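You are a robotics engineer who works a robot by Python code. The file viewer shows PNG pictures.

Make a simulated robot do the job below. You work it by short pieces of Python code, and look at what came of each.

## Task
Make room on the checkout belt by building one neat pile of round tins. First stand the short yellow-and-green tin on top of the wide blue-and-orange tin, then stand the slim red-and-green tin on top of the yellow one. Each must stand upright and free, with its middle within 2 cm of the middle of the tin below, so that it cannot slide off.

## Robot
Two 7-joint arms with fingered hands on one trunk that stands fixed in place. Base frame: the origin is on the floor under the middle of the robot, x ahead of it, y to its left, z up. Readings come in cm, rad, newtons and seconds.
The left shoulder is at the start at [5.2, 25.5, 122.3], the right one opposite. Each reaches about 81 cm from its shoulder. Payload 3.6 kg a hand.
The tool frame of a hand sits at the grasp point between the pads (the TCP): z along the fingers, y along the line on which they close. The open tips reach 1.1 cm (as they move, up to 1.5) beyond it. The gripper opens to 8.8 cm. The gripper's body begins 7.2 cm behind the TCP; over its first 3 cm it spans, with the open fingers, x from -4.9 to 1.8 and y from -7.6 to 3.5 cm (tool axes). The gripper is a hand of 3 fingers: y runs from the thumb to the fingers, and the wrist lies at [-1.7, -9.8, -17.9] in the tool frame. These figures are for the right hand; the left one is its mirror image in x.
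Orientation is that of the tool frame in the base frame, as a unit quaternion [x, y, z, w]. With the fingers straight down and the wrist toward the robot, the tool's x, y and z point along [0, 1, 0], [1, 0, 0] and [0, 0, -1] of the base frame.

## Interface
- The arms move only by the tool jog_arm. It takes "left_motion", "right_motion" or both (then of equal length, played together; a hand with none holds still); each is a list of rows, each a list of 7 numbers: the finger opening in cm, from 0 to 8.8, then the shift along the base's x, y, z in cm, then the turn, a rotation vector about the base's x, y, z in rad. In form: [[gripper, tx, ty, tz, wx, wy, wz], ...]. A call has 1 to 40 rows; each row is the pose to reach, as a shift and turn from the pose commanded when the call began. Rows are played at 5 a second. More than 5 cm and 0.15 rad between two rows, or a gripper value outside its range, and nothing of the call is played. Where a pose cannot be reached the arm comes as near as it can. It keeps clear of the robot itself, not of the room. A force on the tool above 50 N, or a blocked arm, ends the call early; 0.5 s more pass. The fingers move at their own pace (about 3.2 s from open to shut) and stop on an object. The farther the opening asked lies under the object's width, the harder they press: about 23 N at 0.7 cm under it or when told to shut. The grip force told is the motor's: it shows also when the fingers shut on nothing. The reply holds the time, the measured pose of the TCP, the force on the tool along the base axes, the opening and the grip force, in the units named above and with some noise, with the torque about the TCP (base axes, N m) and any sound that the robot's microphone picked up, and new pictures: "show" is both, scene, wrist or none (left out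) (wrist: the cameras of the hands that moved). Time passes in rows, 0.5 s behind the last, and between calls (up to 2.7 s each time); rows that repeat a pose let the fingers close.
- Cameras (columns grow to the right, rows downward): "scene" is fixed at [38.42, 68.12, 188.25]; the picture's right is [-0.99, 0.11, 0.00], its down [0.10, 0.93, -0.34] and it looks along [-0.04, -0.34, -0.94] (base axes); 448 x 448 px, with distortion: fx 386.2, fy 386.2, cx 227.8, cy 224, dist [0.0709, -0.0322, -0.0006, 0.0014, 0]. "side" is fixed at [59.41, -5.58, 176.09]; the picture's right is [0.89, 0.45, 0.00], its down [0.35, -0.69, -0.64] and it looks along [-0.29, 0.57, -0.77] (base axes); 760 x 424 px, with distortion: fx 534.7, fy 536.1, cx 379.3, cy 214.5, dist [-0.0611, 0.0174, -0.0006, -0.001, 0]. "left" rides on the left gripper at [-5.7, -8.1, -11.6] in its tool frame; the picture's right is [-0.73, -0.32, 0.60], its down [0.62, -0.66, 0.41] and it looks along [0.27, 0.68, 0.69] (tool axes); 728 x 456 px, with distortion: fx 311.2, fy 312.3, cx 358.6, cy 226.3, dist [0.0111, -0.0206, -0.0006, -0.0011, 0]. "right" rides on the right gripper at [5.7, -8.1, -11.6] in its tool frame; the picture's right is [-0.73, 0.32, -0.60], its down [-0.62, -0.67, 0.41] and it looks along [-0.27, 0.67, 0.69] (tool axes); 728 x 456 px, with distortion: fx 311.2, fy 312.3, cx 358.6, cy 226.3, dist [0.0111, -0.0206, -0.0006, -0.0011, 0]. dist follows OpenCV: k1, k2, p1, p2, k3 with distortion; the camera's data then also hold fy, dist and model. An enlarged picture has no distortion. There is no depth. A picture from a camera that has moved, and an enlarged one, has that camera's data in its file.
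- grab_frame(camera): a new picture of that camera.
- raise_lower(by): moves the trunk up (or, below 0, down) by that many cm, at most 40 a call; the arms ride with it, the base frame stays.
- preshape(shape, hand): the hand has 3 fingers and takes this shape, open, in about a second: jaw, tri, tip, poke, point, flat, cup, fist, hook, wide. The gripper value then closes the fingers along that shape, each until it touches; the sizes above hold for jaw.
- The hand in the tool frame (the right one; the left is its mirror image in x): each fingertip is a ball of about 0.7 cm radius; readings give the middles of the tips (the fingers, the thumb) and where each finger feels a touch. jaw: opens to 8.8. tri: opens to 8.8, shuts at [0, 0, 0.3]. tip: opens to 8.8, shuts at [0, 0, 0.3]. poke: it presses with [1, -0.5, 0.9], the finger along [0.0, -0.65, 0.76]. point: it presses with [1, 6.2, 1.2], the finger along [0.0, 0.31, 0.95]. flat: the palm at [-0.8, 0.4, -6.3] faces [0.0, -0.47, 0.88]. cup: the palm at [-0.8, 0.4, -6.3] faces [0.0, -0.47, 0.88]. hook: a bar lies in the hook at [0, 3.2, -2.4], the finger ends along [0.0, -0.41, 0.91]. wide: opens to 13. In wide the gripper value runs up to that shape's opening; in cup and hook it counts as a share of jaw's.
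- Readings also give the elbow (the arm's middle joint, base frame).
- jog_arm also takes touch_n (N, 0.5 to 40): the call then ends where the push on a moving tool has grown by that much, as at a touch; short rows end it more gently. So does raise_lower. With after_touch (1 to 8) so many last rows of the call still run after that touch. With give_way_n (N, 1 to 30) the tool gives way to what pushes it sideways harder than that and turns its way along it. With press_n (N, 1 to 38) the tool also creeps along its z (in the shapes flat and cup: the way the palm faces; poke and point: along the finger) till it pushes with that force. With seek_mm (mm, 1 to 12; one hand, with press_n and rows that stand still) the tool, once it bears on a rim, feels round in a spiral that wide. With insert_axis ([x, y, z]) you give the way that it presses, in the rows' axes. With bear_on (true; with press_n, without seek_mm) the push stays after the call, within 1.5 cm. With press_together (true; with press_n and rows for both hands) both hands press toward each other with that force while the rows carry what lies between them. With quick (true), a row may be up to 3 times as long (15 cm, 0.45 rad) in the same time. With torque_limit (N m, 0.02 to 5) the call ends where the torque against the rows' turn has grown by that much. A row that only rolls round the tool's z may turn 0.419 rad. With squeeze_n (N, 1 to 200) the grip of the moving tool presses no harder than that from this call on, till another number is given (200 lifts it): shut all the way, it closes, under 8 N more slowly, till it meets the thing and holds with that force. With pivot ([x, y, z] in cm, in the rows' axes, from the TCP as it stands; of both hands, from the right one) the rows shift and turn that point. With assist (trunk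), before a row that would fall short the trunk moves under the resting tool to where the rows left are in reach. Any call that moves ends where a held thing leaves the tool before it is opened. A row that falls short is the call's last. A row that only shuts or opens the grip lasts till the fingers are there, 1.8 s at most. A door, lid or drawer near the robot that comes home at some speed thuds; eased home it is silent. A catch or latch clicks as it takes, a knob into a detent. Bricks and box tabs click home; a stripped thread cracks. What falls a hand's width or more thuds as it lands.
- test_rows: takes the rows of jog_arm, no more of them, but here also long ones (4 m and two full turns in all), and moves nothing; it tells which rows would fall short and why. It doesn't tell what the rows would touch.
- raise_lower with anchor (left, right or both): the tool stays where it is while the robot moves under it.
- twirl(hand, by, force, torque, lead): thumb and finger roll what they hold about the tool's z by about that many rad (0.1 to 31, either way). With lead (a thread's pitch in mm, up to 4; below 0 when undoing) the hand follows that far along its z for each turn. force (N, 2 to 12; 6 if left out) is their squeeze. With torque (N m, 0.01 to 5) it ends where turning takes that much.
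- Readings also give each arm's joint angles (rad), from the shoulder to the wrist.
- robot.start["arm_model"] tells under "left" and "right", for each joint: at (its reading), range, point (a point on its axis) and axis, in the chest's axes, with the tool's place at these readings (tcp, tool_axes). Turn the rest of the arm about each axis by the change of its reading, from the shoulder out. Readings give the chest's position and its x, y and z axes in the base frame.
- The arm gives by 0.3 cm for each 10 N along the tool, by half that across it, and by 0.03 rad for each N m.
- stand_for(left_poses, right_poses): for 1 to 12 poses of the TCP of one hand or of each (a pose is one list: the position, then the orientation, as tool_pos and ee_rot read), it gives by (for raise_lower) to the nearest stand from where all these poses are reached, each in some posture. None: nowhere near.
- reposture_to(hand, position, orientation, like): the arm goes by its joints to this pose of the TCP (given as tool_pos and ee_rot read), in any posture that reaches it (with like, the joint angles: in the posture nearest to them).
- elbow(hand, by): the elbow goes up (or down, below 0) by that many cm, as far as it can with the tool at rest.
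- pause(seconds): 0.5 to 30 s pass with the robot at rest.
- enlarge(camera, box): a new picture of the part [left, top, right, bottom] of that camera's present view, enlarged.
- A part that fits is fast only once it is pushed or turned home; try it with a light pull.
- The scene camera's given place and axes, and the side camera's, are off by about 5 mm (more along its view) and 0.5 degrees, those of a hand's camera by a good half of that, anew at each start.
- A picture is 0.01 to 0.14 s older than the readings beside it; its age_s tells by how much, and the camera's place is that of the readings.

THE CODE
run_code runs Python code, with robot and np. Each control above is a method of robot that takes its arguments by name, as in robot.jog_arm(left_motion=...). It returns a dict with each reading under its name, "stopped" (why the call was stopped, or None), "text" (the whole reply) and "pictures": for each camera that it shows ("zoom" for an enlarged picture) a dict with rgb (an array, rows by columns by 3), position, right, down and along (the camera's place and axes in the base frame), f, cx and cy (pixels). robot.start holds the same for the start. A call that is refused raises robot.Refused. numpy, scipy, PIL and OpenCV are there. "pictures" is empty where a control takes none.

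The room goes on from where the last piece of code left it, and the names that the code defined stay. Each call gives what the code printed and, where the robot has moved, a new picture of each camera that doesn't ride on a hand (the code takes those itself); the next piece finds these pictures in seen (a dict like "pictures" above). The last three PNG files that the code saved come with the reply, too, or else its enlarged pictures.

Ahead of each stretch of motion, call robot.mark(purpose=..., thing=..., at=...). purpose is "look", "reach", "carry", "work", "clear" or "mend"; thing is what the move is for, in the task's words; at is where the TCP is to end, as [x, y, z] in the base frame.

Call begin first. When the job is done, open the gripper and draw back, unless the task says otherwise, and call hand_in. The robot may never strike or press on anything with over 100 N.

Request:
begin()

```text
The code runs in /workdir/runs/start0.
time: 0.0
left_tool_pos: [32.24, 47.24, 115.42]
left_ee_rot: [0.707, 0.707, -0.002, 0.0]
left_force: [0.7, -0.8, 0.1]
left_torque: [-0.02, -0.03, -0.02]
left_gripper_width: 8.77
left_finger_force: 0.1
left_shape: jaw
left_fingertips: [[-0.95, 5.1, 0.32], [1.03, 5.2, 0.29], [-0.01, -5.06, 0.11]]
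left_joint angles: [-0.12, 1.141, 1.009, 2.258, 1.421, -1.831, 0.319]
left_elbow: [4.75, 54.69, 111.84]
right_tool_pos: [40.92, 6.29, 123.39]
right_ee_rot: [0.707, 0.707, 0.0, 0.0]
right_force: [-1.0, 0.4, -0.7]
right_torque: [0.0, 0.0, -0.02]
right_gripper_width: 8.78
right_finger_force: 0.0
right_shape: jaw
right_fingertips: [[1.05, 5.04, 0.31], [-0.98, 5.09, 0.3], [0.03, -5.11, 0.19]]
right_joint angles: [2.044, 0.035, -1.321, 1.717, -1.799, 1.838, -1.522]
right_elbow: [33.63, -23.74, 134.81]
trunk travel left (down, up): [-36.6, 39.1]
chest position: [3.48, 0.08, 122.45]
chest axes: [[0.9964, -0.0003, -0.0848], [0.0002, 1.0, -0.0015], [0.0848, 0.0015, 0.9964]]
at 0 s; pictures: scene, side
```

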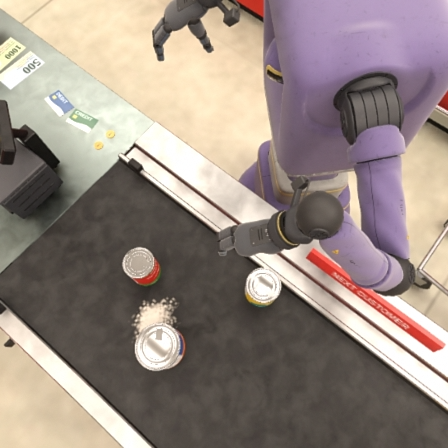

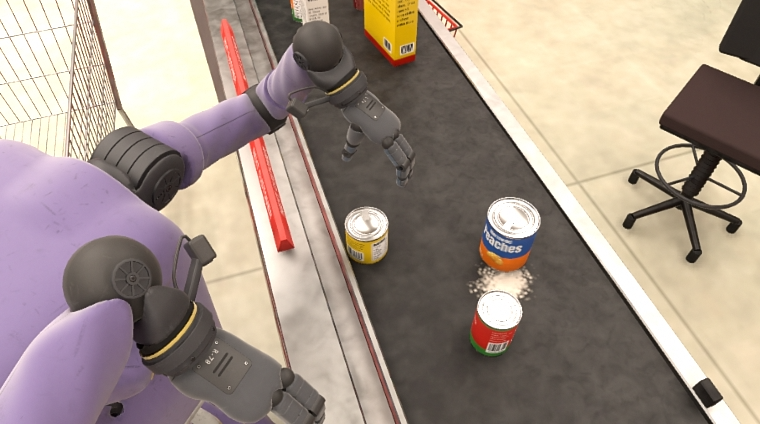

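```python
from PIL import Image
import cv2, json
print(robot.start.keys())
for k,v in robot.start['pictures'].items():
    print(k,{a:b for a,b in v.items() if a!='rgb'})
print(robot.start['arm_model'])
Z={}
Z['sc']=robot.enlarge(camera='scene',box=[100,220,300,390])['pictures']['zoom']
Z['si']=robot.enlarge(camera='side',box=[320,180,570,370])['pictures']['zoom']
for k,v in Z.items():
    print(k,v['rgb'].shape,{a:b for a,b in v.items() if a!='rgb'})
    Image.fromarray(v['rgb']).save(k+'.png')
l=robot.grab_frame(camera='left')['pictures']
print(l.keys())
L0=l['left']
Image.fromarray(L0['rgb']).save('l0.png')
```

```text
dict_keys(['stopped', 'text', 'time', 'left_tool_pos', 'left_ee_rot', 'left_force', 'left_torque', 'left_gripper_width', 'left_finger_force', 'left_shape', 'left_fingertips', 'left_joint angles', 'left_elbow', 'right_tool_pos', 'right_ee_rot', 'right_force', 'right_torque', 'right_gripper_width', 'right_finger_force', 'right_shape', 'right_fingertips', 'right_joint angles', 'right_elbow', 'trunk travel left (down, up)', 'chest position', 'chest axes', 'pictures', 'arm_model'])
scene {'position': array([ 38.42,  68.12, 188.25]), 'right': array([-0.9942,  0.1076,  0.    ]), 'down': array([ 0.1012,  0.9344, -0.3416]), 'along': array([-0.0368, -0.3396, -0.9398]), 'f': 386.2, 'cx': 227.8, 'cy': 224.0, 'fy': 386.2, 'dist': array([ 0.0709, -0.0322, -0.0006,  0.0014,  0.    ]), 'model': 'radial', 'age_s': 0.11}
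right {'position': array([ 32.82,  11.94, 135.03]), 'right': array([ 0.3203, -0.7341,  0.5988]), 'down': array([-0.6648, -0.6245, -0.41  ]), 'along': array([ 0.6749, -0.2667, -0.688 ]), 'f': 311.2, 'cx': 358.6, 'cy': 226.3, 'fy': 312.3, 'dist': array([ 0.0111, -0.0206, -0.0006, -0.0011,  0.    ]), 'model': 'radial', 'age_s': 0.091}
left {'position': array([ 24.3 ,  41.55, 127.26]), 'right': array([-0.3199, -0.7343, -0.5987]), 'down': array([-0.6643,  0.6244, -0.4109]), 'along': array([ 0.6756,  0.2662, -0.6875]), 'f': 311.2, 'cx': 358.6, 'cy': 226.3, 'fy': 312.3, 'dist': array([ 0.0111, -0.0206, -0.0006, -0.0011,  0.    ]), 'model': 'radial', 'age_s': 0.096}
side {'position': array([ 59.41,  -5.58, 176.09]), 'right': array([0.8931, 0.4498, 0.    ]), 'down': array([ 0.3474, -0.6897, -0.6353]), 'along': array([-0.2858,  0.5674, -0.7723]), 'f': 534.7, 'cx': 379.3, 'cy': 214.5, 'fy': 536.1, 'dist': array([-0.0611,  0.0174, -0.0006, -0.001 ,  0.    ]), 'model': 'radial', 'age_s': 0.091}
{'left': {'at': [-0.11973, 1.14127, 1.00845, 2.25811, 1.42122, -1.83155, 0.32027], 'range': [[-1.15192, 2.96706], [-0.40143, 2.56563], [-2.56563, 2.56563], [0.03491, 2.51327], [-2.86234, 2.86234], [-2.00713, 2.00713], [-3.00197, 3.00197]], 'point': [[1.7, 18.47, 0.09], [1.7, 25.27, 0.11], [1.24, 33.79, -3.75], [1.98, 54.68, -10.71], [7.71, 54.57, -2.93], [17.7, 48.58, 12.82], [21.37, 48.58, 8.73]], 'axis': [[0.0001, -1.0, -0.0015], [0.9931, 0.0003, -0.117], [0.0489, -0.9098, 0.4121], [0.7835, -0.221, -0.5807], [-0.5098, 0.3057, -0.8041], [-0.2345, -0.9487, -0.212], [-0.6684, -0.0011, 0.7438]], 'slides': [False, False, False, False, False, False, False], 'tcp': [28.98, 46.93, -4.17], 'tool_axes': [[0.0003, 1.0, 0.0017], [0.9963, -0.0005, 0.0861], [0.0861, 0.0017, -0.9963]]}, 'right': {'at': [2.04326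, 0.03491, -1.32121, 1.71688, -1.79909, 1.83801, -1.52228], 'range': [[-1.15192, 2.96706], [-0.40143, 2.56563], [-2.56563, 2.56563], [0.03491, 2.51327], [-2.86234, 2.86234], [-2.00713, 2.00713], [-3.00197, 3.00197]], 'point': [[1.7, -18.85, 0.04], [1.7, -25.65, 0.03], [10.02, -25.98, 4.3], [29.19, -23.93, 14.97], [29.77, -14.75, 17.94], [25.63, 4.11, 21.22], [29.3, 4.12, 17.13]], 'axis': [[0.0001, -1.0, -0.0015], [0.4573, 0.0014, -0.8893], [0.8888, -0.0355, 0.457], [-0.4507, -0.2482, 0.8574], [-0.2115, 0.9629, 0.1675], [-0.7427, -0.0469, -0.668], [0.6686, 0.0021, -0.7436]], 'slides': [False, False, False, False, False, False, False], 'tcp': [36.92, 5.83, 4.24], 'tool_axes': [[-0.0002, 1.0, 0.0026], [0.9963, 0.0, 0.0865], [0.0865, 0.0026, -0.9962]]}}
sc (448, 448, 3) {'position': array([ 38.42,  68.12, 188.25]), 'right': array([-0.9942,  0.1076,  0.    ]), 'down': array([ 0.1012,  0.9344, -0.3416]), 'along': array([-0.0368, -0.3396, -0.9398]), 'f': 869.4, 'cx': 286.0, 'cy': 43.7, 'age_s': 0.11}
si (422, 760, 3) {'position': array([ 59.41,  -5.58, 176.09]), 'right': array([0.8931, 0.4498, 0.    ]), 'down': array([ 0.3474, -0.6897, -0.6353]), 'along': array([-0.2858,  0.5674, -0.7723]), 'f': 1174.2, 'cx': 232.9, 'cy': 75.9, 'age_s': 0.091}
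dict_keys(['left'])
at 0 s; pictures: sc.png, si.png, l0.png
```

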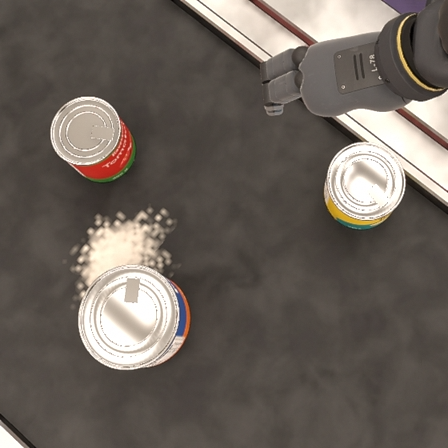

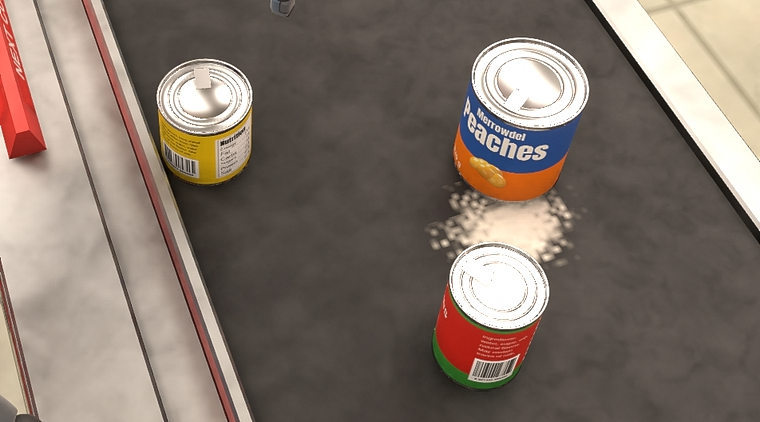

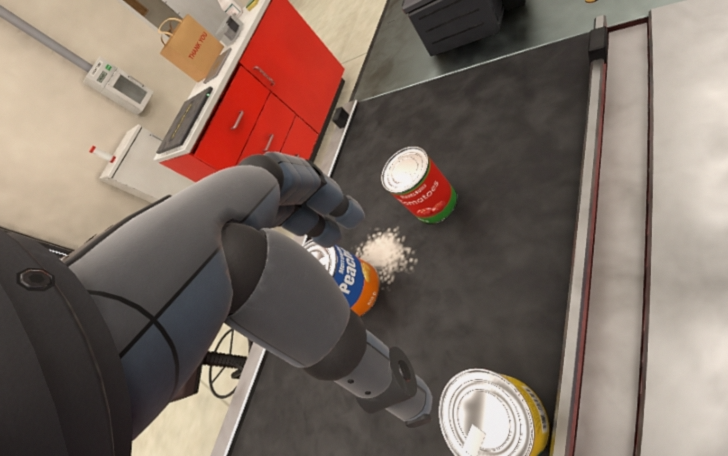

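```python
def zoom(cam,c,half,asp=None):
    W,H={'scene':(448,448),'side':(760,424),'left':(728,456),'right':(728,456)}[cam]
    hw=half*W/H
    return robot.enlarge(camera=cam,box=[int(c[0]-hw),int(c[1]-half),int(c[0]+hw),int(c[1]+half)])['pictures']['zoom']
Z={}
Z['y_sc']=zoom('scene',(263,288),38);Z['b_sc']=zoom('scene',(160,347),38);Z['r_sc']=zoom('scene',(141,267),38)
Z['y_si']=zoom('side',(367,235),44);Z['b_si']=zoom('side',(510,234),44);Z['r_si']=zoom('side',(497,323),44)
for n in 'ybr':
    a=Z[n+'_sc']['rgb'];b=Z[n+'_si']['rgb']
    print(a.shape,b.shape)
    im=np.zeros((448,448+760,3),np.uint8);im[:a.shape[0],:a.shape[1]]=a;im[:b.shape[0],448:448+b.shape[1]]=b
    Image.fromarray(im).save(n+'.png')
```

```text
(448, 448, 3) (422, 760, 3)
(448, 448, 3) (422, 760, 3)
(448, 448, 3) (422, 760, 3)
at 0 s; pictures: y.png, b.png, r.png
```

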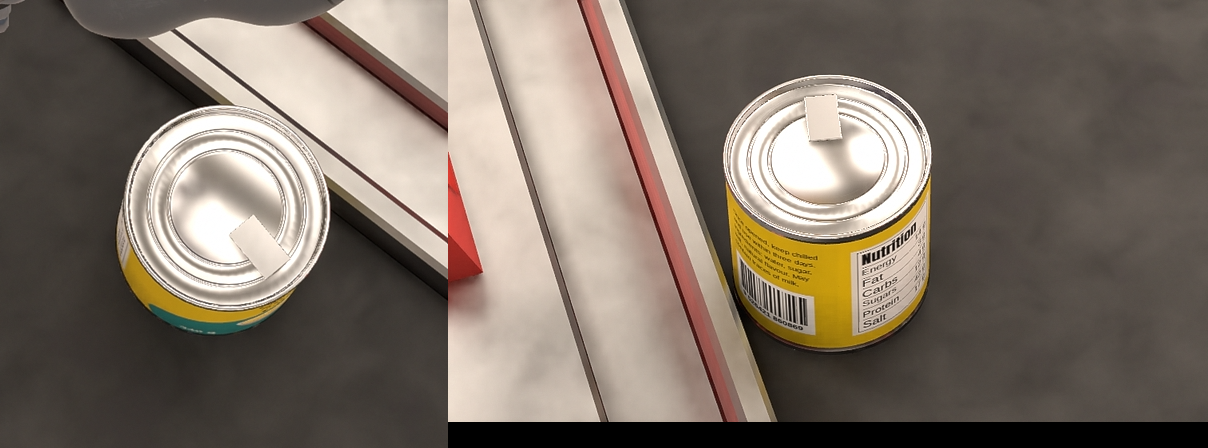

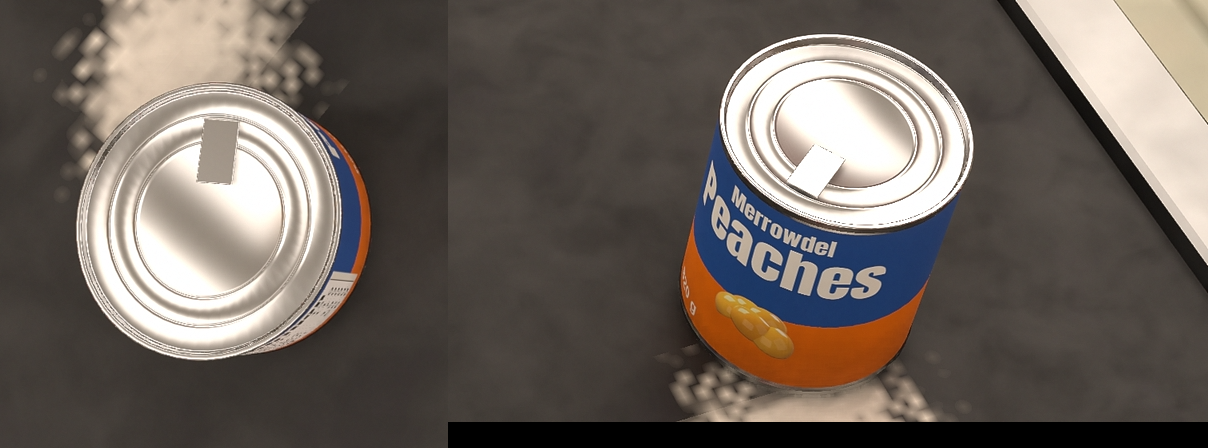

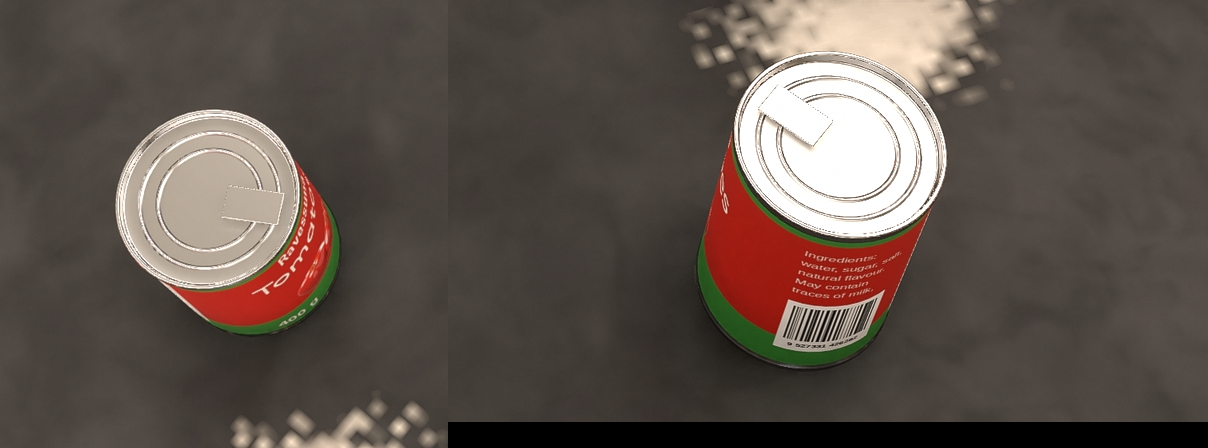

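```python
from scipy.optimize import least_squares
from scipy.spatial.transform import Rotation as R
from scipy.ndimage import map_coordinates, gaussian_filter
def proj(c,P):
    d=np.atleast_2d(P)-c['position']
    x=d@c['right']/(d@c['along']);y=d@c['down']/(d@c['along'])
    if 'dist' in c:
        k1,k2,p1,p2,k3=c['dist'];r2=x*x+y*y;s=1+k1*r2+k2*r2*r2+k3*r2**3
        x,y=x*s+2*p1*x*y+p2*(r2+2*x*x),y*s+p1*(r2+2*y*y)+2*p2*x*y
    return np.c_[c['f']*x+c['cx'],c.get('fy',c['f'])*y+c['cy']]
def ray(c,u,v):
    x=(u-c['cx'])/c['f'];y=(v-c['cy'])/c.get('fy',c['f'])
    if 'dist' in c:
        K=np.array([[c['f'],0,c['cx']],[0,c.get('fy',c['f']),c['cy']],[0,0,1]])
        x,y=cv2.undistortPoints(np.array([[[u,v]]],float),K,np.array(c['dist']))[0,0]
    d=c['along']+x*c['right']+y*c['down'];return d/np.linalg.norm(d)
def onz(c,u,v,z):
    d=ray(c,u,v);return c['position']+d*(z-c['position'][2])/d[2]
def tri(obs):
    A=np.zeros((3,3));b=np.zeros(3)
    for c,u,v in obs:
        d=ray(c,u,v);M=np.eye(3)-np.outer(d,d);A+=M;b+=M@c['position']
    p=np.linalg.solve(A,b)
    return p,[np.linalg.norm(np.cross(p-c['position'],ray(c,u,v))) for c,u,v in obs]
cen={'y':((226.5,206.5),(827-448,156)),'b':((209,221),(846-448,132)),'r':((207.5,199),(840-448,144))}
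rad={'y':103,'b':135,'r':91}
T={}
for n in 'ybr':
    p,e=tri([(Z[n+'_sc'],*cen[n][0]),(Z[n+'_si'],*cen[n][1])])
    c=Z[n+'_sc'];r=rad[n]*((p-c['position'])@c['along'])/c['f']
    T[n]=np.r_[p,r];print(n,p,e,r)
R0=robot.grab_frame(camera='right')['pictures']['right']
def circ(t,n=90):
    a=np.linspace(0,2*np.pi,n,endpoint=False);return np.c_[t[0]+t[3]*np.cos(a),t[1]+t[3]*np.sin(a),np.full(n,t[2])]
def draw(c,ts,name=None,col=(0,255,255)):
    im=c['rgb'].copy()
    for t in ts:
        for u,v in proj(c,circ(t)):
            if abs(u)<5000 and abs(v)<5000: cv2.circle(im,(int(round(u)),int(round(v))),1,col,-1)
    if name: Image.fromarray(im).save(name)
    return im
draw(L0,T.values(),'l0.png');draw(R0,T.values(),'r0.png')
```

```text
y [27.96688023 50.98045755 94.73353857] [np.float64(0.11375654013569493), np.float64(0.11375654013569098)] 4.241347697756259
b [53.53932212 62.50007074 98.03064405] [np.float64(0.056936971179764935), np.float64(0.056936971179783157)] 5.078360990257665
r [57.41068943 42.90320053 97.51127266] [np.float64(0.09651507614691329), np.float64(0.09651507614689599)] 3.7132362898461784
at 0 s; pictures: l0.png, r0.png
```

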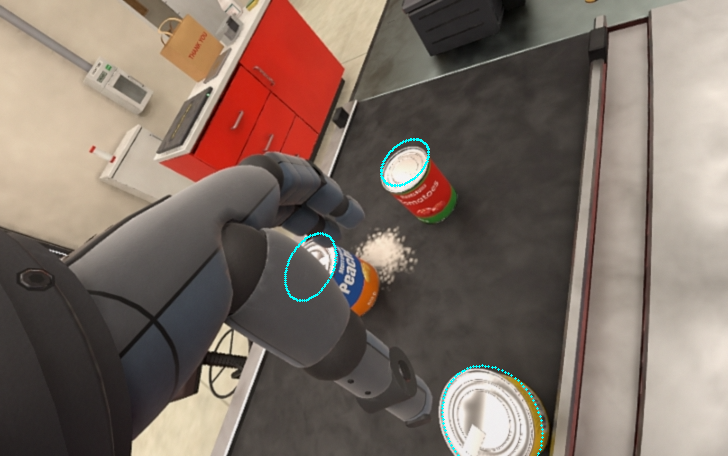

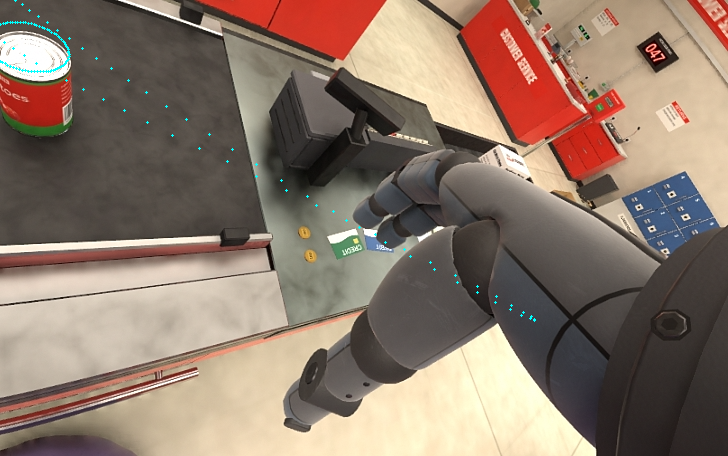

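```python
Z['y_l']=zoom('left',(490,395),60);Z['r_l']=zoom('left',(418,185),50);Z['b_l']=zoom('left',(345,275),55)
Z['r_r']=zoom('right',(105,82),64)
a=np.vstack([np.hstack([Z['y_l']['rgb'][:450,:720],Z['r_l']['rgb'][:450,:720]]),np.hstack([Z['b_l']['rgb'][:450,:720],Z['r_r']['rgb'][:450,:720]])])
for k in ['y_l','r_l','r_r']:
    print(Z[k]['rgb'].shape,{a:b for a,b in Z[k].items() if a!='rgb'})
    draw(Z[k],[T[k[0]]],k+'.png')
```

```text
(453, 728, 3) {'position': array([ 24.3 ,  41.55, 127.26]), 'right': array([-0.3199, -0.7343, -0.5987]), 'down': array([-0.6643,  0.6244, -0.4109]), 'along': array([ 0.6756,  0.2662, -0.6875]), 'f': 1143.4, 'cx': -124.2, 'cy': -397.9, 'age_s': 0.096}
(453, 728, 3) {'position': array([ 24.3 ,  41.55, 127.26]), 'right': array([-0.3199, -0.7343, -0.5987]), 'down': array([-0.6643,  0.6244, -0.4109]), 'along': array([ 0.6756,  0.2662, -0.6875]), 'f': 1416.3, 'cx': 95.8, 'cy': 413.6, 'age_s': 0.096}
(453, 728, 3) {'position': array([ 32.82,  11.94, 135.03]), 'right': array([ 0.3203, -0.7341,  0.5988]), 'down': array([-0.6648, -0.6245, -0.41  ]), 'along': array([ 0.6749, -0.2667, -0.688 ]), 'f': 1006.8, 'cx': 1216.7, 'cy': 709.8, 'age_s': 0.091}
at 0 s; pictures: y_l.png, r_l.png, r_r.png
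```

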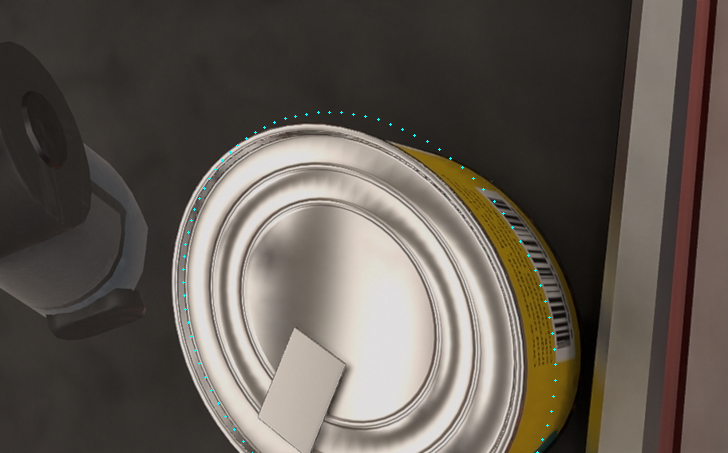

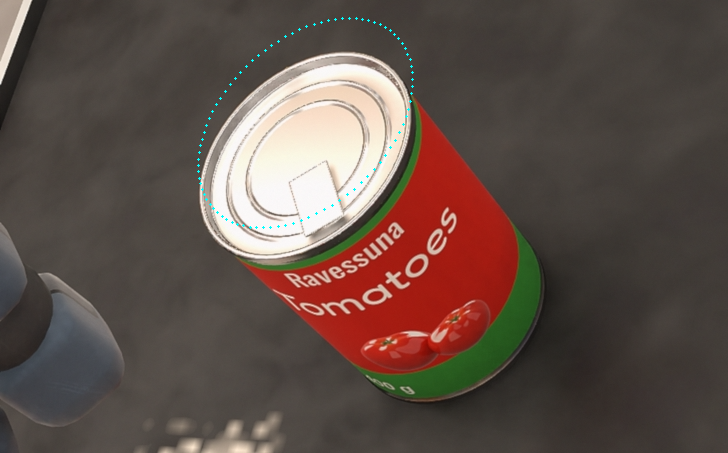

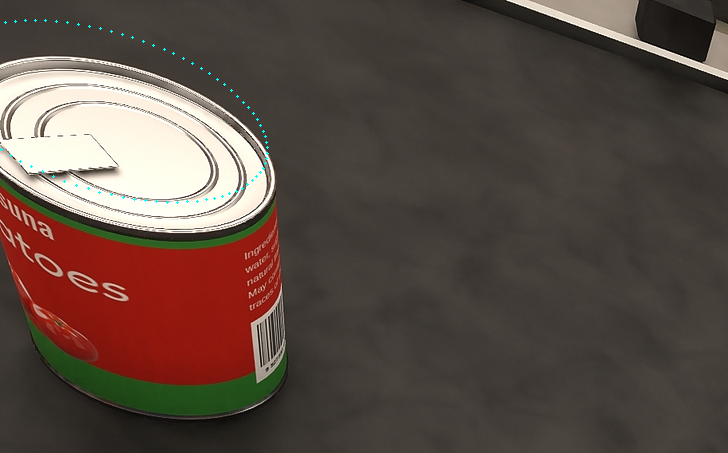

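```python
obs=[('y_sc','scene','y',dict(t=(123,330,105,309),b=(None,None,None,335))),
('y_si','side','y',dict(t=(276,483,74,238),b=(None,None,None,352))),
('b_sc','scene','b',dict(t=(77,340,82,360),b=(None,372,None,None))),
('b_si','side','b',dict(t=(272,525,34,230),b=(233,None,None,393))),
('r_sc','scene','r',dict(t=(116,299,110,288),b=(None,341,None,337))),
('r_si','side','r',dict(t=(286,499,51,238),b=(248,None,None,371))),
('y_l','left','y',dict(t=(173,525,124,None),b=(None,580,None,None))),
('r_l','left','r',dict(t=(200,413,52,259),b=(None,546,None,403))),
('r_r','right','r',dict(t=(None,275,56,231),b=(None,None,None,421)))]
cams=['scene','side','left','right']
def adj(c,e):
    c=dict(c);M=np.c_[c['right'],c['down'],c['along']]
    c['position']=c['position']+M@e[:3]
    M=M@R.from_rotvec(e[3:]).as_matrix()
    c['right'],c['down'],c['along']=M.T;return c
def bb(c,t):
    p=proj(c,circ(t,360));return p[:,0].min(),p[:,0].max(),p[:,1].min(),p[:,1].max()
sig={'scene':[.4,.4,.8]+[.007]*3,'side':[.4,.4,.8]+[.007]*3,'left':[.25,.25,.4]+[.005]*3,'right':[.25,.25,.4]+[.005]*3}
def unpack(x):
    return {n:x[4*i:4*i+4] for i,n in enumerate('ybr')},x[12],{c:x[13+6*i:19+6*i] for i,c in enumerate(cams)}
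def res(x):
    t,zb,E=unpack(x);r=[]
    for k,cam,n,o in obs:
        c=adj(Z[k],E[cam])
        for w,s in(('t',1.2),('b',2)):
            tt=t[n].copy()
            if w=='b':tt[2]=zb
            r+=[(a-b)/s for a,b in zip(bb(c,tt),o[w]) if b is not None]
    for c in cams:r+=list(E[c]/sig[c])
    return np.array(r)
s=least_squares(res,np.r_[T['y'],T['b'],T['r'],86,np.zeros(24)],x_scale='jac')
t,zb,E=unpack(s.x);np.set_printoptions(precision=3,suppress=True)
print(t,zb,E);print(s.fun);print(np.sqrt(np.diag(np.linalg.inv(s.jac.T@s.jac)))[:13])
S=robot.start['pictures']
sc=adj(S['scene'],E['scene']);si=adj(S['side'],E['side'])
# rail
for z in (zb,zb+2):
    print(z,[onz(adj(Z['y_sc'],E['scene']),u,v,z) for u,v in [(110,42),(447,312),(138,42),(447,272)]])
    print([onz(adj(Z['y_si'],E['side']),u-448,v,z) for u,v in [(628,0),(778,420),(618,0),(767,420)]])
```

```text
{'y': array([27.961, 51.674, 93.147,  4.28 ]), 'b': array([53.914, 63.211, 96.511,  5.03 ]), 'r': array([57.771, 43.4  , 95.827,  3.787])} 84.98836531142439 {'scene': array([-0.007,  0.303,  0.252, -0.008, -0.001,  0.002]), 'side': array([ 0.07 ,  0.203,  0.071, -0.003,  0.001,  0.006]), 'left': array([-0.005, -0.063, -0.193, -0.004,  0.006, -0.004]), 'right': array([ 0.011,  0.026, -0.159,  0.002, -0.002,  0.002])}
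[ 0.527 -0.674 -0.095  0.281  0.302 -0.43   0.377  0.439 -0.175 -0.141
 -0.452  0.654  0.586 -0.744  0.199  0.07   0.763  0.576 -0.363 -0.805
 -0.5   -0.491  0.059 -0.34   0.3    0.449 -0.064  0.001 -0.139  0.286
  0.095 -0.271 -0.669 -0.045 -0.55   0.006  1.395  0.639 -0.728  0.076
 -0.371  0.02   0.492  0.008 -0.495  0.673 -0.317 -0.016  0.757  0.315
 -1.169 -0.119  0.275  0.174  0.506  0.089 -0.499  0.205  0.846 -0.018
 -0.252 -0.483 -0.791  1.189 -0.822  0.043  0.104 -0.399  0.346 -0.354
  0.326]
[0.231 0.267 0.444 0.038 0.301 0.328 0.423 0.042 0.308 0.238 0.414 0.03
 0.509]
84.98836531142439 [array([31.352, 42.098, 84.988]), array([17.948, 56.038, 84.988]), array([30.061, 42.241, 84.988]), array([17.643, 54.287, 84.988])]
[array([12.063, 61.414, 84.988]), array([29.481, 43.836, 84.988]), array([11.636, 61.203, 84.988]), array([29.07 , 43.632, 84.988])]
86.98836531142439 [array([31.49 , 42.608, 86.988]), array([18.346, 56.276, 86.988]), array([30.224, 42.747, 86.988]), array([18.047, 54.559, 86.988])]
[array([13.107, 59.938, 86.988]), array([30.142, 42.747, 86.988]), array([12.69 , 59.732, 86.988]), array([29.739, 42.548, 86.988])]
at 0 s; pictures: none, as the robot has not moved
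```

```python
H1=zoom('side',(375,135),60);H2=zoom('scene',(185,38),38);H3=zoom('scene',(250,240),45)
Image.fromarray(H1['rgb']).save('h1.png');Image.fromarray(np.hstack([H2['rgb'],H3['rgb']])).save('h2.png')
p0=np.array(robot.start['left_tool_pos'])
for yaw in (0,0.35,0.6):
    W=[[28,51.7,99],[28,51.7,90.5],[30,52.5,104],[53.9,63.2,106],[53.9,63.2,102],[53.9,63.2,109],[57.8,43.4,104],[57.8,43.4,93],[57.8,43.4,116],[53.9,63.2,116],[53.9,63.2,112],[53.9,63.2,122]]
    r=robot.test_rows(left_motion=[[8.8,*(np.array(w)-p0),0,0,yaw] for w in W]);print(yaw,r['text'])
```

```text
0 every row is in reach
left fingertips at the last pose, as now bent (base frame): [[58.9, 62.1, 122.0], [58.9, 64.1, 122.0], [48.7, 63.1, 122.2]]
0.35 every row is in reach
left fingertips at the last pose, as now bent (base frame): [[58.9, 63.9, 122.0], [58.3, 65.8, 122.0], [49.0, 61.4, 122.2]]
0.6 every row is in reach
left fingertips at the last pose, as now bent (base frame): [[58.6, 65.2, 122.0], [57.5, 66.8, 122.0], [49.6, 60.2, 122.2]]
at 0 s; pictures: scene, side, h1.png, h2.png
```

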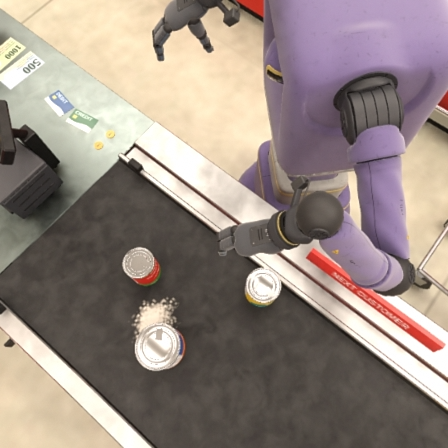

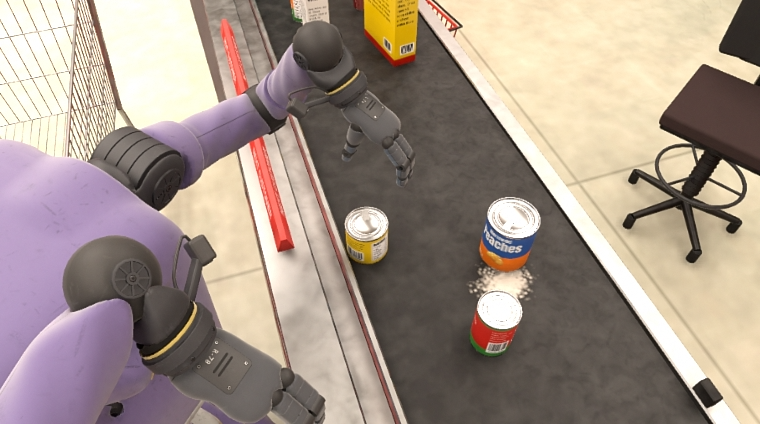

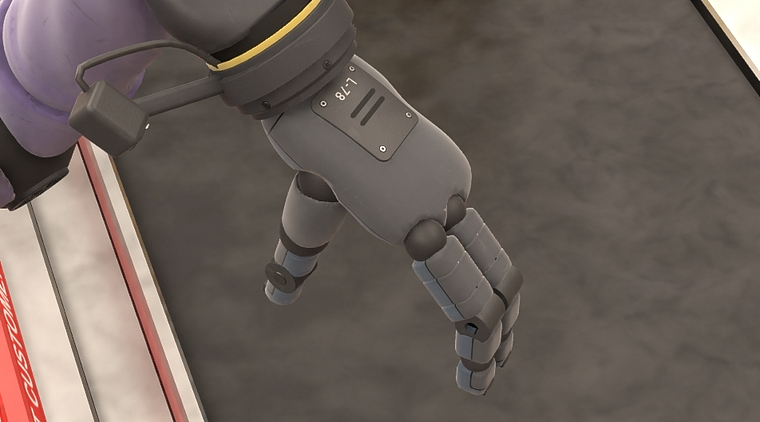

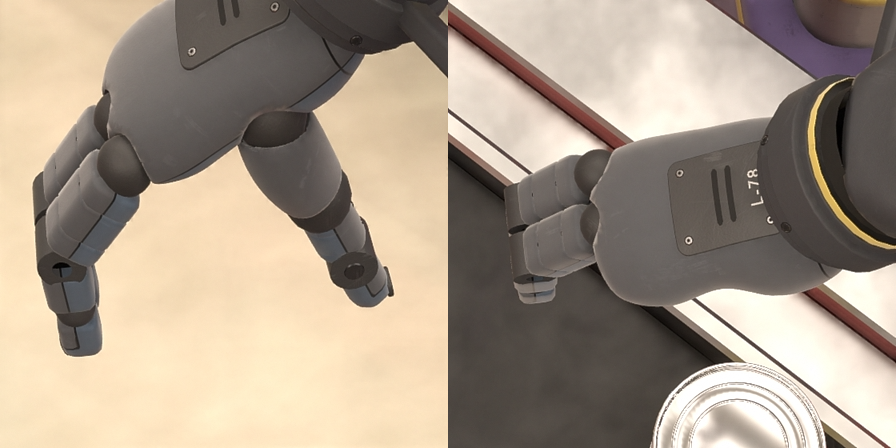

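```python
pr=np.array(robot.start['right_tool_pos']);Rr=R.from_quat(robot.start['right_ee_rot'])
h2=adj(H2,E['scene']);r0=adj(R0,E['right'])
for u,v in [(122,165),(63,267),(78,315),(80,340)]:
    d=ray(h2,u,v);p=h2['position']+d*(7.3-h2['position'][1])/d[1];print('finger',Rr.inv().apply(p-pr))
for a,b in [((368,290),(303,408)),((352,264),(333,383)),((322,207),(385,345)),((275,128),(480,265))]:
    p,e=tri([(h2,*a),(r0,*b)]);print('thumb',Rr.inv().apply(p-pr),e)
tips=pr+Rr.apply(robot.start['right_fingertips']);print(proj(h2,tips),proj(r0,tips))
Rl=R.from_quat(robot.start['left_ee_rot']);tips=p0+Rl.apply(robot.start['left_fingertips'])
print(proj(adj(H1,E['side']),tips),proj(adj(H3,E['scene']),tips)+[448,0])
```

```text
finger [ 1.01   2.485 -6.54 ]
finger [ 1.01   5.091 -2.496]
finger [ 1.01   4.945 -0.276]
finger [1.01  5.068 0.903]
thumb [-0.636 -5.291  1.451] [np.float64(0.036838516675067406), np.float64(0.03683851667507388)]
thumb [-0.324 -4.63  -0.408] [np.float64(0.25380980713594264), np.float64(0.253809807135942)]
thumb [ 0.198 -3.803 -3.637] [np.float64(0.250757563517407), np.float64(0.2507575635174081)]
thumb [ 0.891 -2.592 -7.641] [np.float64(0.19985894497976212), np.float64(0.19985894497973697)]
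[[ 78.222 328.381]
 [ 73.812 282.86 ]
 [362.328 277.749]] [[366.184 210.107]
 [390.717 230.741]
 [306.248 394.914]]
[[473.294 371.888]
 [493.945 343.169]
 [281.761 283.102]] [[531.584 234.697]
 [534.288 282.987]
 [790.476 228.61 ]]
at 0 s; pictures: none, as the robot has not moved
```

```python
T=t
robot.mark(purpose='reach',thing='short yellow-and-green tin',at=[28.0,51.7,91.0])
r=robot.preshape(shape='wide',hand='left');print(r['text'])
last=r
H1=zoom('side',(375,135),60);Image.fromarray(H1['rgb']).save('h1.png')
L1=robot.grab_frame(camera='left')['pictures']['left'];draw(adj(L1,E['left']),T.values(),'l1.png')
```

```text
time: 0.9
left_tool_pos: [32.24, 47.28, 115.47]
left_ee_rot: [0.707, 0.707, -0.002, 0.0]
left_force: [-1.6, 0.4, -0.2]
left_torque: [-0.01, 0.03, -0.01]
left_gripper_width: 12.96
left_finger_force: 0.0
left_shape: wide
left_fingertips: [[-0.98, 7.2, -1.1], [1.0, 7.19, -1.18], [0.11, -7.14, -1.24]]
left_joint angles: [-0.119, 1.143, 1.009, 2.255, 1.422, -1.831, 0.319]
left_elbow: [4.48, 54.81, 111.58]
right_tool_pos: [40.94, 6.34, 123.37]
right_ee_rot: [0.707, 0.707, -0.001, 0.0]
right_force: [0.1, 0.4, -0.1]
right_torque: [0.01, 0.01, 0.0]
right_gripper_width: 8.78
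right_finger_force: 0.1
right_shape: jaw
right_fingertips: [[1.05, 5.04, 0.31], [-0.98, 5.09, 0.3], [0.03, -5.11, 0.19]]
right_joint angles: [2.044, 0.033, -1.321, 1.714, -1.799, 1.838, -1.524]
right_elbow: [33.63, -23.74, 134.81]
trunk travel left (down, up): [-36.6, 39.1]
chest position: [3.48, 0.08, 122.45]
chest axes: [[0.9964, -0.0001, -0.0848], [0.0, 1.0, -0.0015], [0.0848, 0.0015, 0.9964]]
at 1 s; pictures: scene, side, h1.png, l1.png
```

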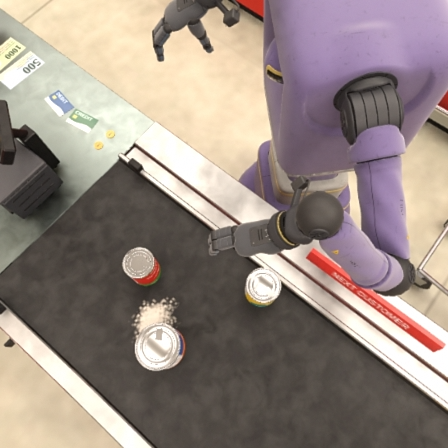

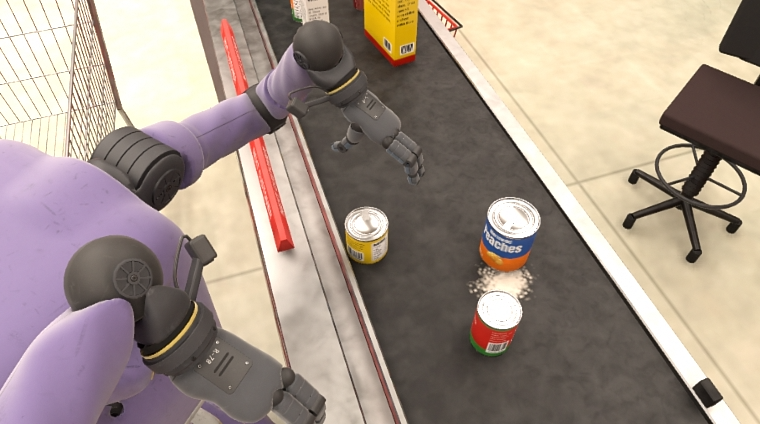

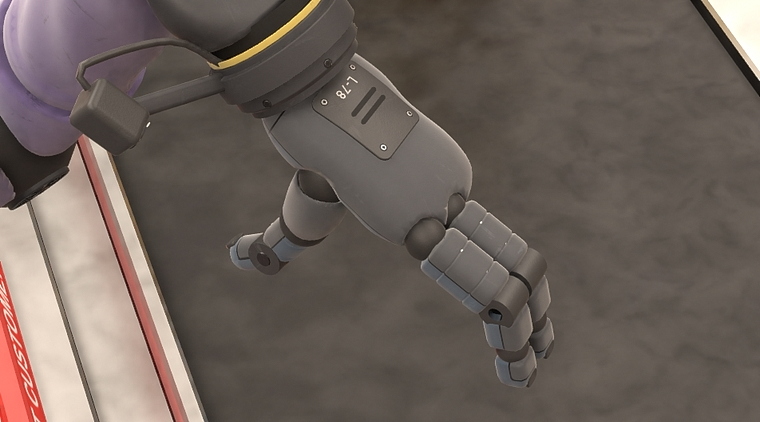

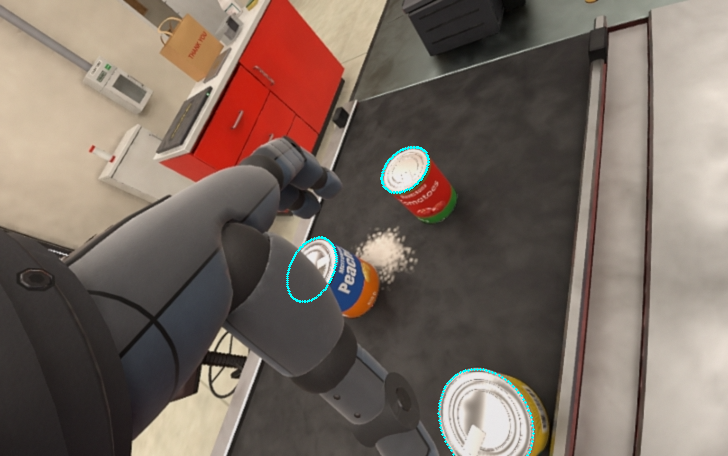

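```python
from scipy.interpolate import PchipInterpolator
Rdown=R.from_matrix(np.array([[0,1,0],[1,0,0],[0,0,-1]]).T)
def yawR(a): return R.from_rotvec([0,0,a])*Rdown
cmd={'p':np.array([32.24,47.26,115.44]),'R':Rdown,'g':13.0}
def plan(way,Rend=None,g=None,n=10,smooth=True):
    P=np.array([cmd['p']]+[np.array(w,float) for w in way])
    if smooth and len(P)>2:
        for _ in range(4):
            Q=[P[0]]
            for a,b in zip(P[:-1],P[1:]):Q+=[.75*a+.25*b,.25*a+.75*b]
            P=np.array(Q+[P[-1]])
    d=np.r_[0,np.cumsum(np.linalg.norm(np.diff(P,axis=0),axis=1))+1e-9*np.arange(1,len(P))]
    u=np.arange(1,n+1)/n;s=.5-.5*np.cos(np.pi*u)
    pts=np.c_[[np.interp(s*d[-1],d,P[:,i]) for i in range(3)]].T
    w=np.zeros(3) if Rend is None else (Rend*cmd['R'].inv()).as_rotvec()
    g=cmd['g'] if g is None else g
    return [[float(cmd['g']+(g-cmd['g'])*k),*map(float,p-cmd['p']),*map(float,w*k)] for p,k in zip(pts,s)]
def brief(r):
    print('stopped:',r['stopped']);print('\n'.join(l for l in r['text'].split('\n') if not l.startswith(('right_','chest axes','trunk'))))
def go(rows,**kw):
    global last
    r=robot.jog_arm(left_motion=rows,**kw);last=r
    if r['stopped'] is None:
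        cmd['p']=cmd['p']+rows[-1][1:4];cmd['R']=R.from_rotvec(rows[-1][4:])*cmd['R']
    else:
        cmd['p']=np.array(r['left_tool_pos'])
    cmd['g']=rows[-1][0];brief(r);return r
r=go(plan([[28.0,51.7,97.0]],yawR(0.45),g=11.8,n=9),show='wrist')
L2=r['pictures']['left'];draw(adj(L2,E['left']),T.values(),'l2.png')
H1=zoom('side',(360,205),70);draw(adj(H1,E['side']),[T['y']],'h1.png')
```

```text
stopped: None
time: 3.8
left_tool_pos: [27.86, 51.55, 97.3]
left_ee_rot: [0.532, 0.847, -0.003, -0.002]
left_force: [-0.2, -0.3, -0.4]
left_torque: [-0.01, -0.02, -0.02]
left_gripper_width: 11.77
left_finger_force: 0.1
left_shape: wide
left_fingertips: [[-0.97, 6.54, -0.59], [1.01, 6.62, -0.62], [0.0, -6.71, -0.87]]
left_joint angles: [-0.464, 0.588, 0.934, 2.386, 0.789, -1.567, 0.312]
left_elbow: [-6.36, 44.67, 100.65]
left joints allow a turn about the tool's z of: [3.84, -0.698]
chest position: [3.44, 0.05, 122.44]
at 4 s; pictures: scene, side, l2.png, h1.png
```

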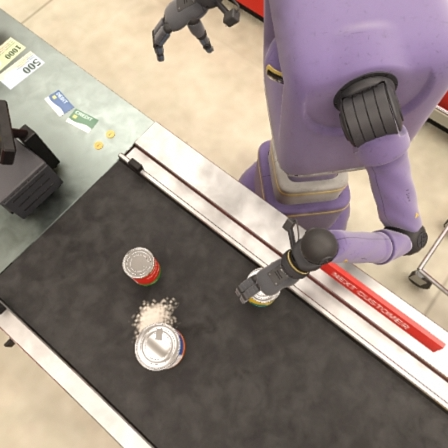

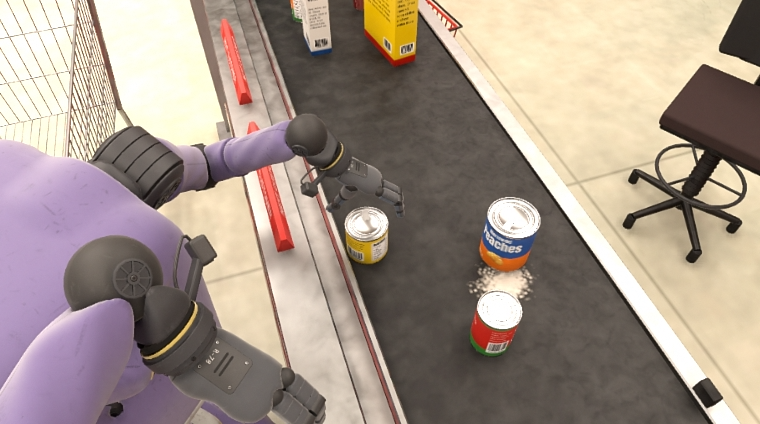

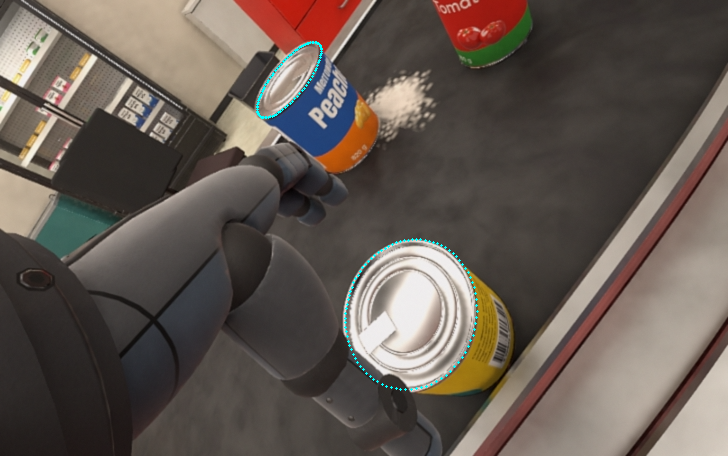

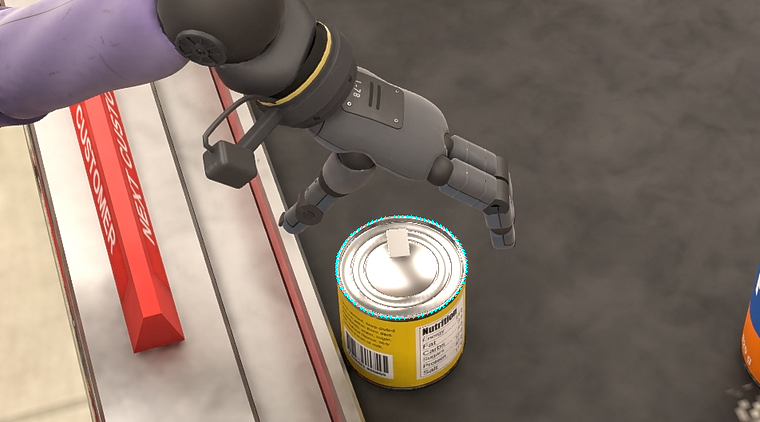

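```python
C1=zoom('scene',(398,262),50);C2=zoom('side',(150,90),84)
Image.fromarray(C1['rgb']).save('c1.png');Image.fromarray(C2['rgb']).save('c2.png')
for z in (80,90,100,105):
    print(z,onz(sc,418,268,z),onz(sc,447,228,z),onz(sc,447,293,z),'|',onz(si,122,112,z),onz(si,93,0,z))
Z['y_l2']=zoom('left',(425,315),95);Z['b_l2']=zoom('left',(320,105),75)
a=np.vstack([draw(adj(Z['y_l2'],E['left']),[T['y'],np.r_[T['y'][:2],zb,T['y'][3]]]),draw(adj(Z['b_l2'],E['left']),[T['b'],np.r_[T['b'][:2],zb,T['b'][3]]])])
Image.fromarray(a).save('l2z.png');print(Z['y_l2']['position'],L2['position'])
```

```text
80 [-17.082  49.162  80.   ] [-28.404  38.491  80.   ] [-22.819  56.746  80.   ] | [-56.45   65.567  80.   ] [-111.012  107.426   80.   ]
90 [-11.936  50.937  90.   ] [-22.209  41.255  90.   ] [-17.142  57.818  90.   ] | [-44.358  58.141  90.   ] [-93.231  95.636  90.   ]
100 [ -6.79   52.712 100.   ] [-16.014  44.019 100.   ] [-11.464  58.89  100.   ] | [-32.265  50.716 100.   ] [-75.449  83.846 100.   ]
105 [ -4.217  53.599 105.   ] [-12.916  45.401 105.   ] [ -8.625  59.426 105.   ] | [-26.219  47.003 105.   ] [-66.559  77.951 105.   ]
[ 23.15  42.96 109.16] [ 23.15  42.96 109.16]
at 4 s; pictures: c1.png, c2.png, l2z.png
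```

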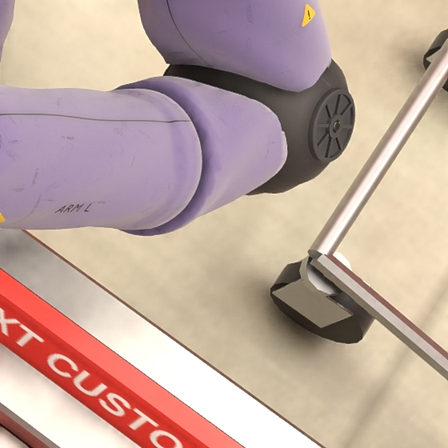

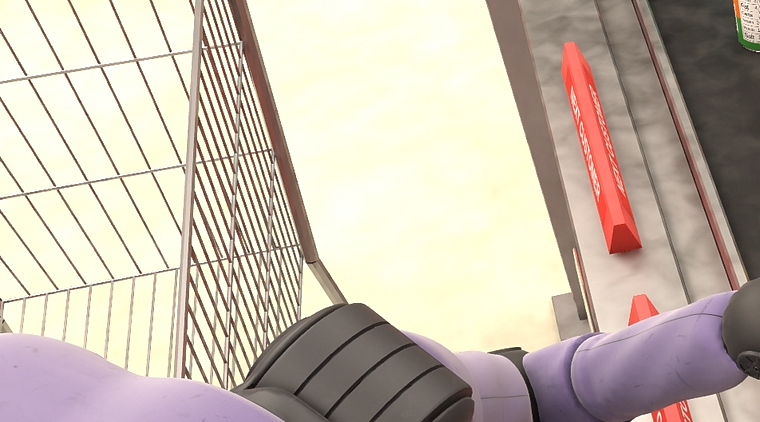

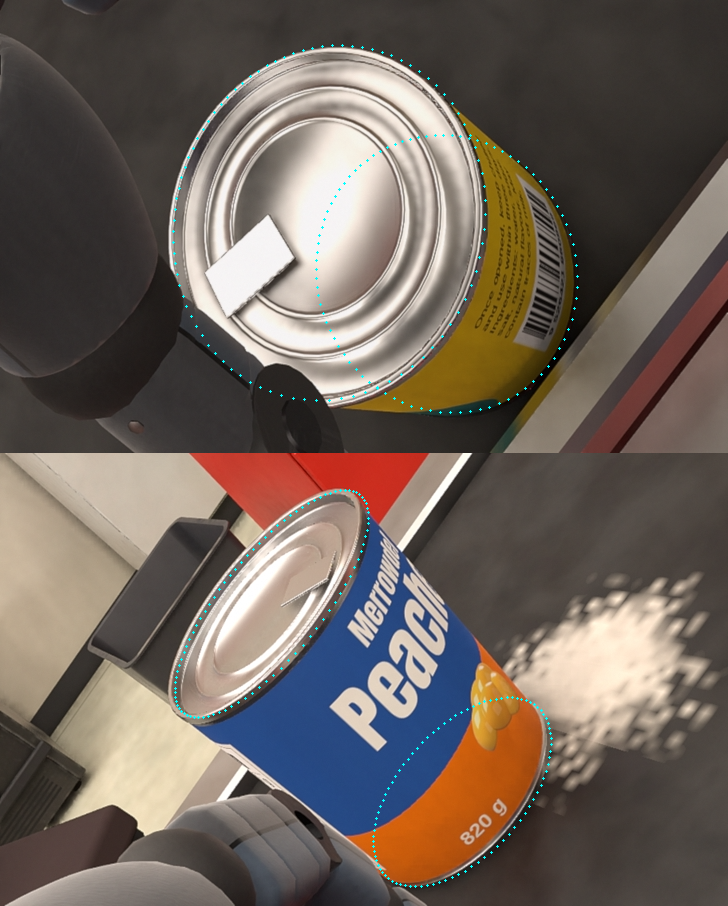

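```python
obs+=[('y_l2','left','y',dict(t=(169,486,47,408),b=(None,574,None,None))),('b_l2','left','b',dict(t=(168,370,36,267),b=(None,551,None,433)))]
s=least_squares(res,s.x,x_scale='jac');T,zb,E=unpack(s.x);print(T,zb,E);print(s.fun);print(np.sqrt(np.diag(np.linalg.inv(s.jac.T@s.jac)))[:13])
g=robot.grab_frame(camera='left');print(g['text'])
```

```text
{'y': array([27.729, 51.369, 93.52 ,  4.254]), 'b': array([53.51 , 62.854, 96.738,  5.032]), 'r': array([57.356, 43.155, 96.105,  3.763])} 85.36713922008715 {'scene': array([ 0.171,  0.148,  0.574, -0.006, -0.   ,  0.001]), 'side': array([-0.037,  0.192,  0.356, -0.003, -0.001,  0.007]), 'left': array([ 0.026, -0.134, -0.394, -0.005,  0.01 , -0.006]), 'right': array([-0.024,  0.112, -0.232,  0.001, -0.003,  0.001])}
[ 0.228 -0.961 -0.086  0.258  0.53  -0.353  0.516  0.271 -0.364  0.116
 -0.945  1.469 -0.114 -0.138  0.375 -0.887  1.278  0.334  0.368 -0.822
 -0.54  -0.316  0.156 -0.306  0.151  0.293 -0.005 -0.076 -0.103  0.211
 -0.016  0.132 -0.812 -0.609 -0.142  0.379  1.032  0.495 -0.303 -0.033
 -0.461 -0.547  0.385 -0.017 -0.652  0.908 -0.358  0.401 -0.465  0.418
 -0.188  1.61   2.66  -2.337  0.151 -1.069 -1.098  0.843  0.429  0.369
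  0.718 -0.905 -0.011  0.134 -0.092  0.479  0.444 -0.404 -0.144  1.05
  0.106 -0.538 -0.985 -0.967  1.958 -1.173 -0.096  0.447 -0.581  0.238
 -0.596  0.119]
[0.116 0.164 0.272 0.023 0.163 0.215 0.27  0.025 0.157 0.173 0.285 0.02
 0.318]
taken
at 4 s; pictures: none, as the robot has not moved
```

```python
robot.mark(purpose='reach',thing='short yellow-and-green tin',at=[27.8,51.5,91.5])
rows=plan([[27.85,51.5,91.4]],n=5)
rows+= [[7.0]+rows[-1][1:]]*2
r=go(rows,show='wrist')
L3=r['pictures']['left'];draw(adj(L3,E['left']),T.values(),'l3.png')
H1=zoom('side',(362,220),55);draw(adj(H1,E['side']),[T['y'],np.r_[T['y'][:2],zb,T['y'][3]]],'h1.png')
```

```text
stopped: stopped in row 7 (left hand): the held thing left the tool; the commanded pose is now the measured one
time: 6.4
left_tool_pos: [27.8, 51.33, 91.74]
left_ee_rot: [0.533, 0.846, -0.003, 0.0]
left_force: [0.3, 0.6, 0.7]
left_mean force: [1.53, 1.33, 0.63]
left_torque: [-0.01, 0.0, 0.0]
left_gripper_width: 8.68
left_finger_force: 10.3
left_shape: wide
left_fingertips: [[-0.97, 4.56, 0.35], [1.01, 4.57, 0.47], [0.0, -5.26, -0.04]]
left_touch: [[-0.81, 3.99, 0.37], [0.82, 4.16, 0.37], [-0.13, -4.36, -1.87]]
left_joint angles: [-0.499, 0.482, 0.82, 2.323, 0.672, -1.401, 0.246]
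left_elbow: [-8.13, 42.04, 99.06]
left joints allow a turn about the tool's z of: [3.84, -1.047]
chest position: [3.44, 0.06, 122.44]
stopped in row 7 (left hand): the held thing left the tool; the commanded pose is now the measured one
at 6 s; pictures: scene, side, l3.png, h1.png
```

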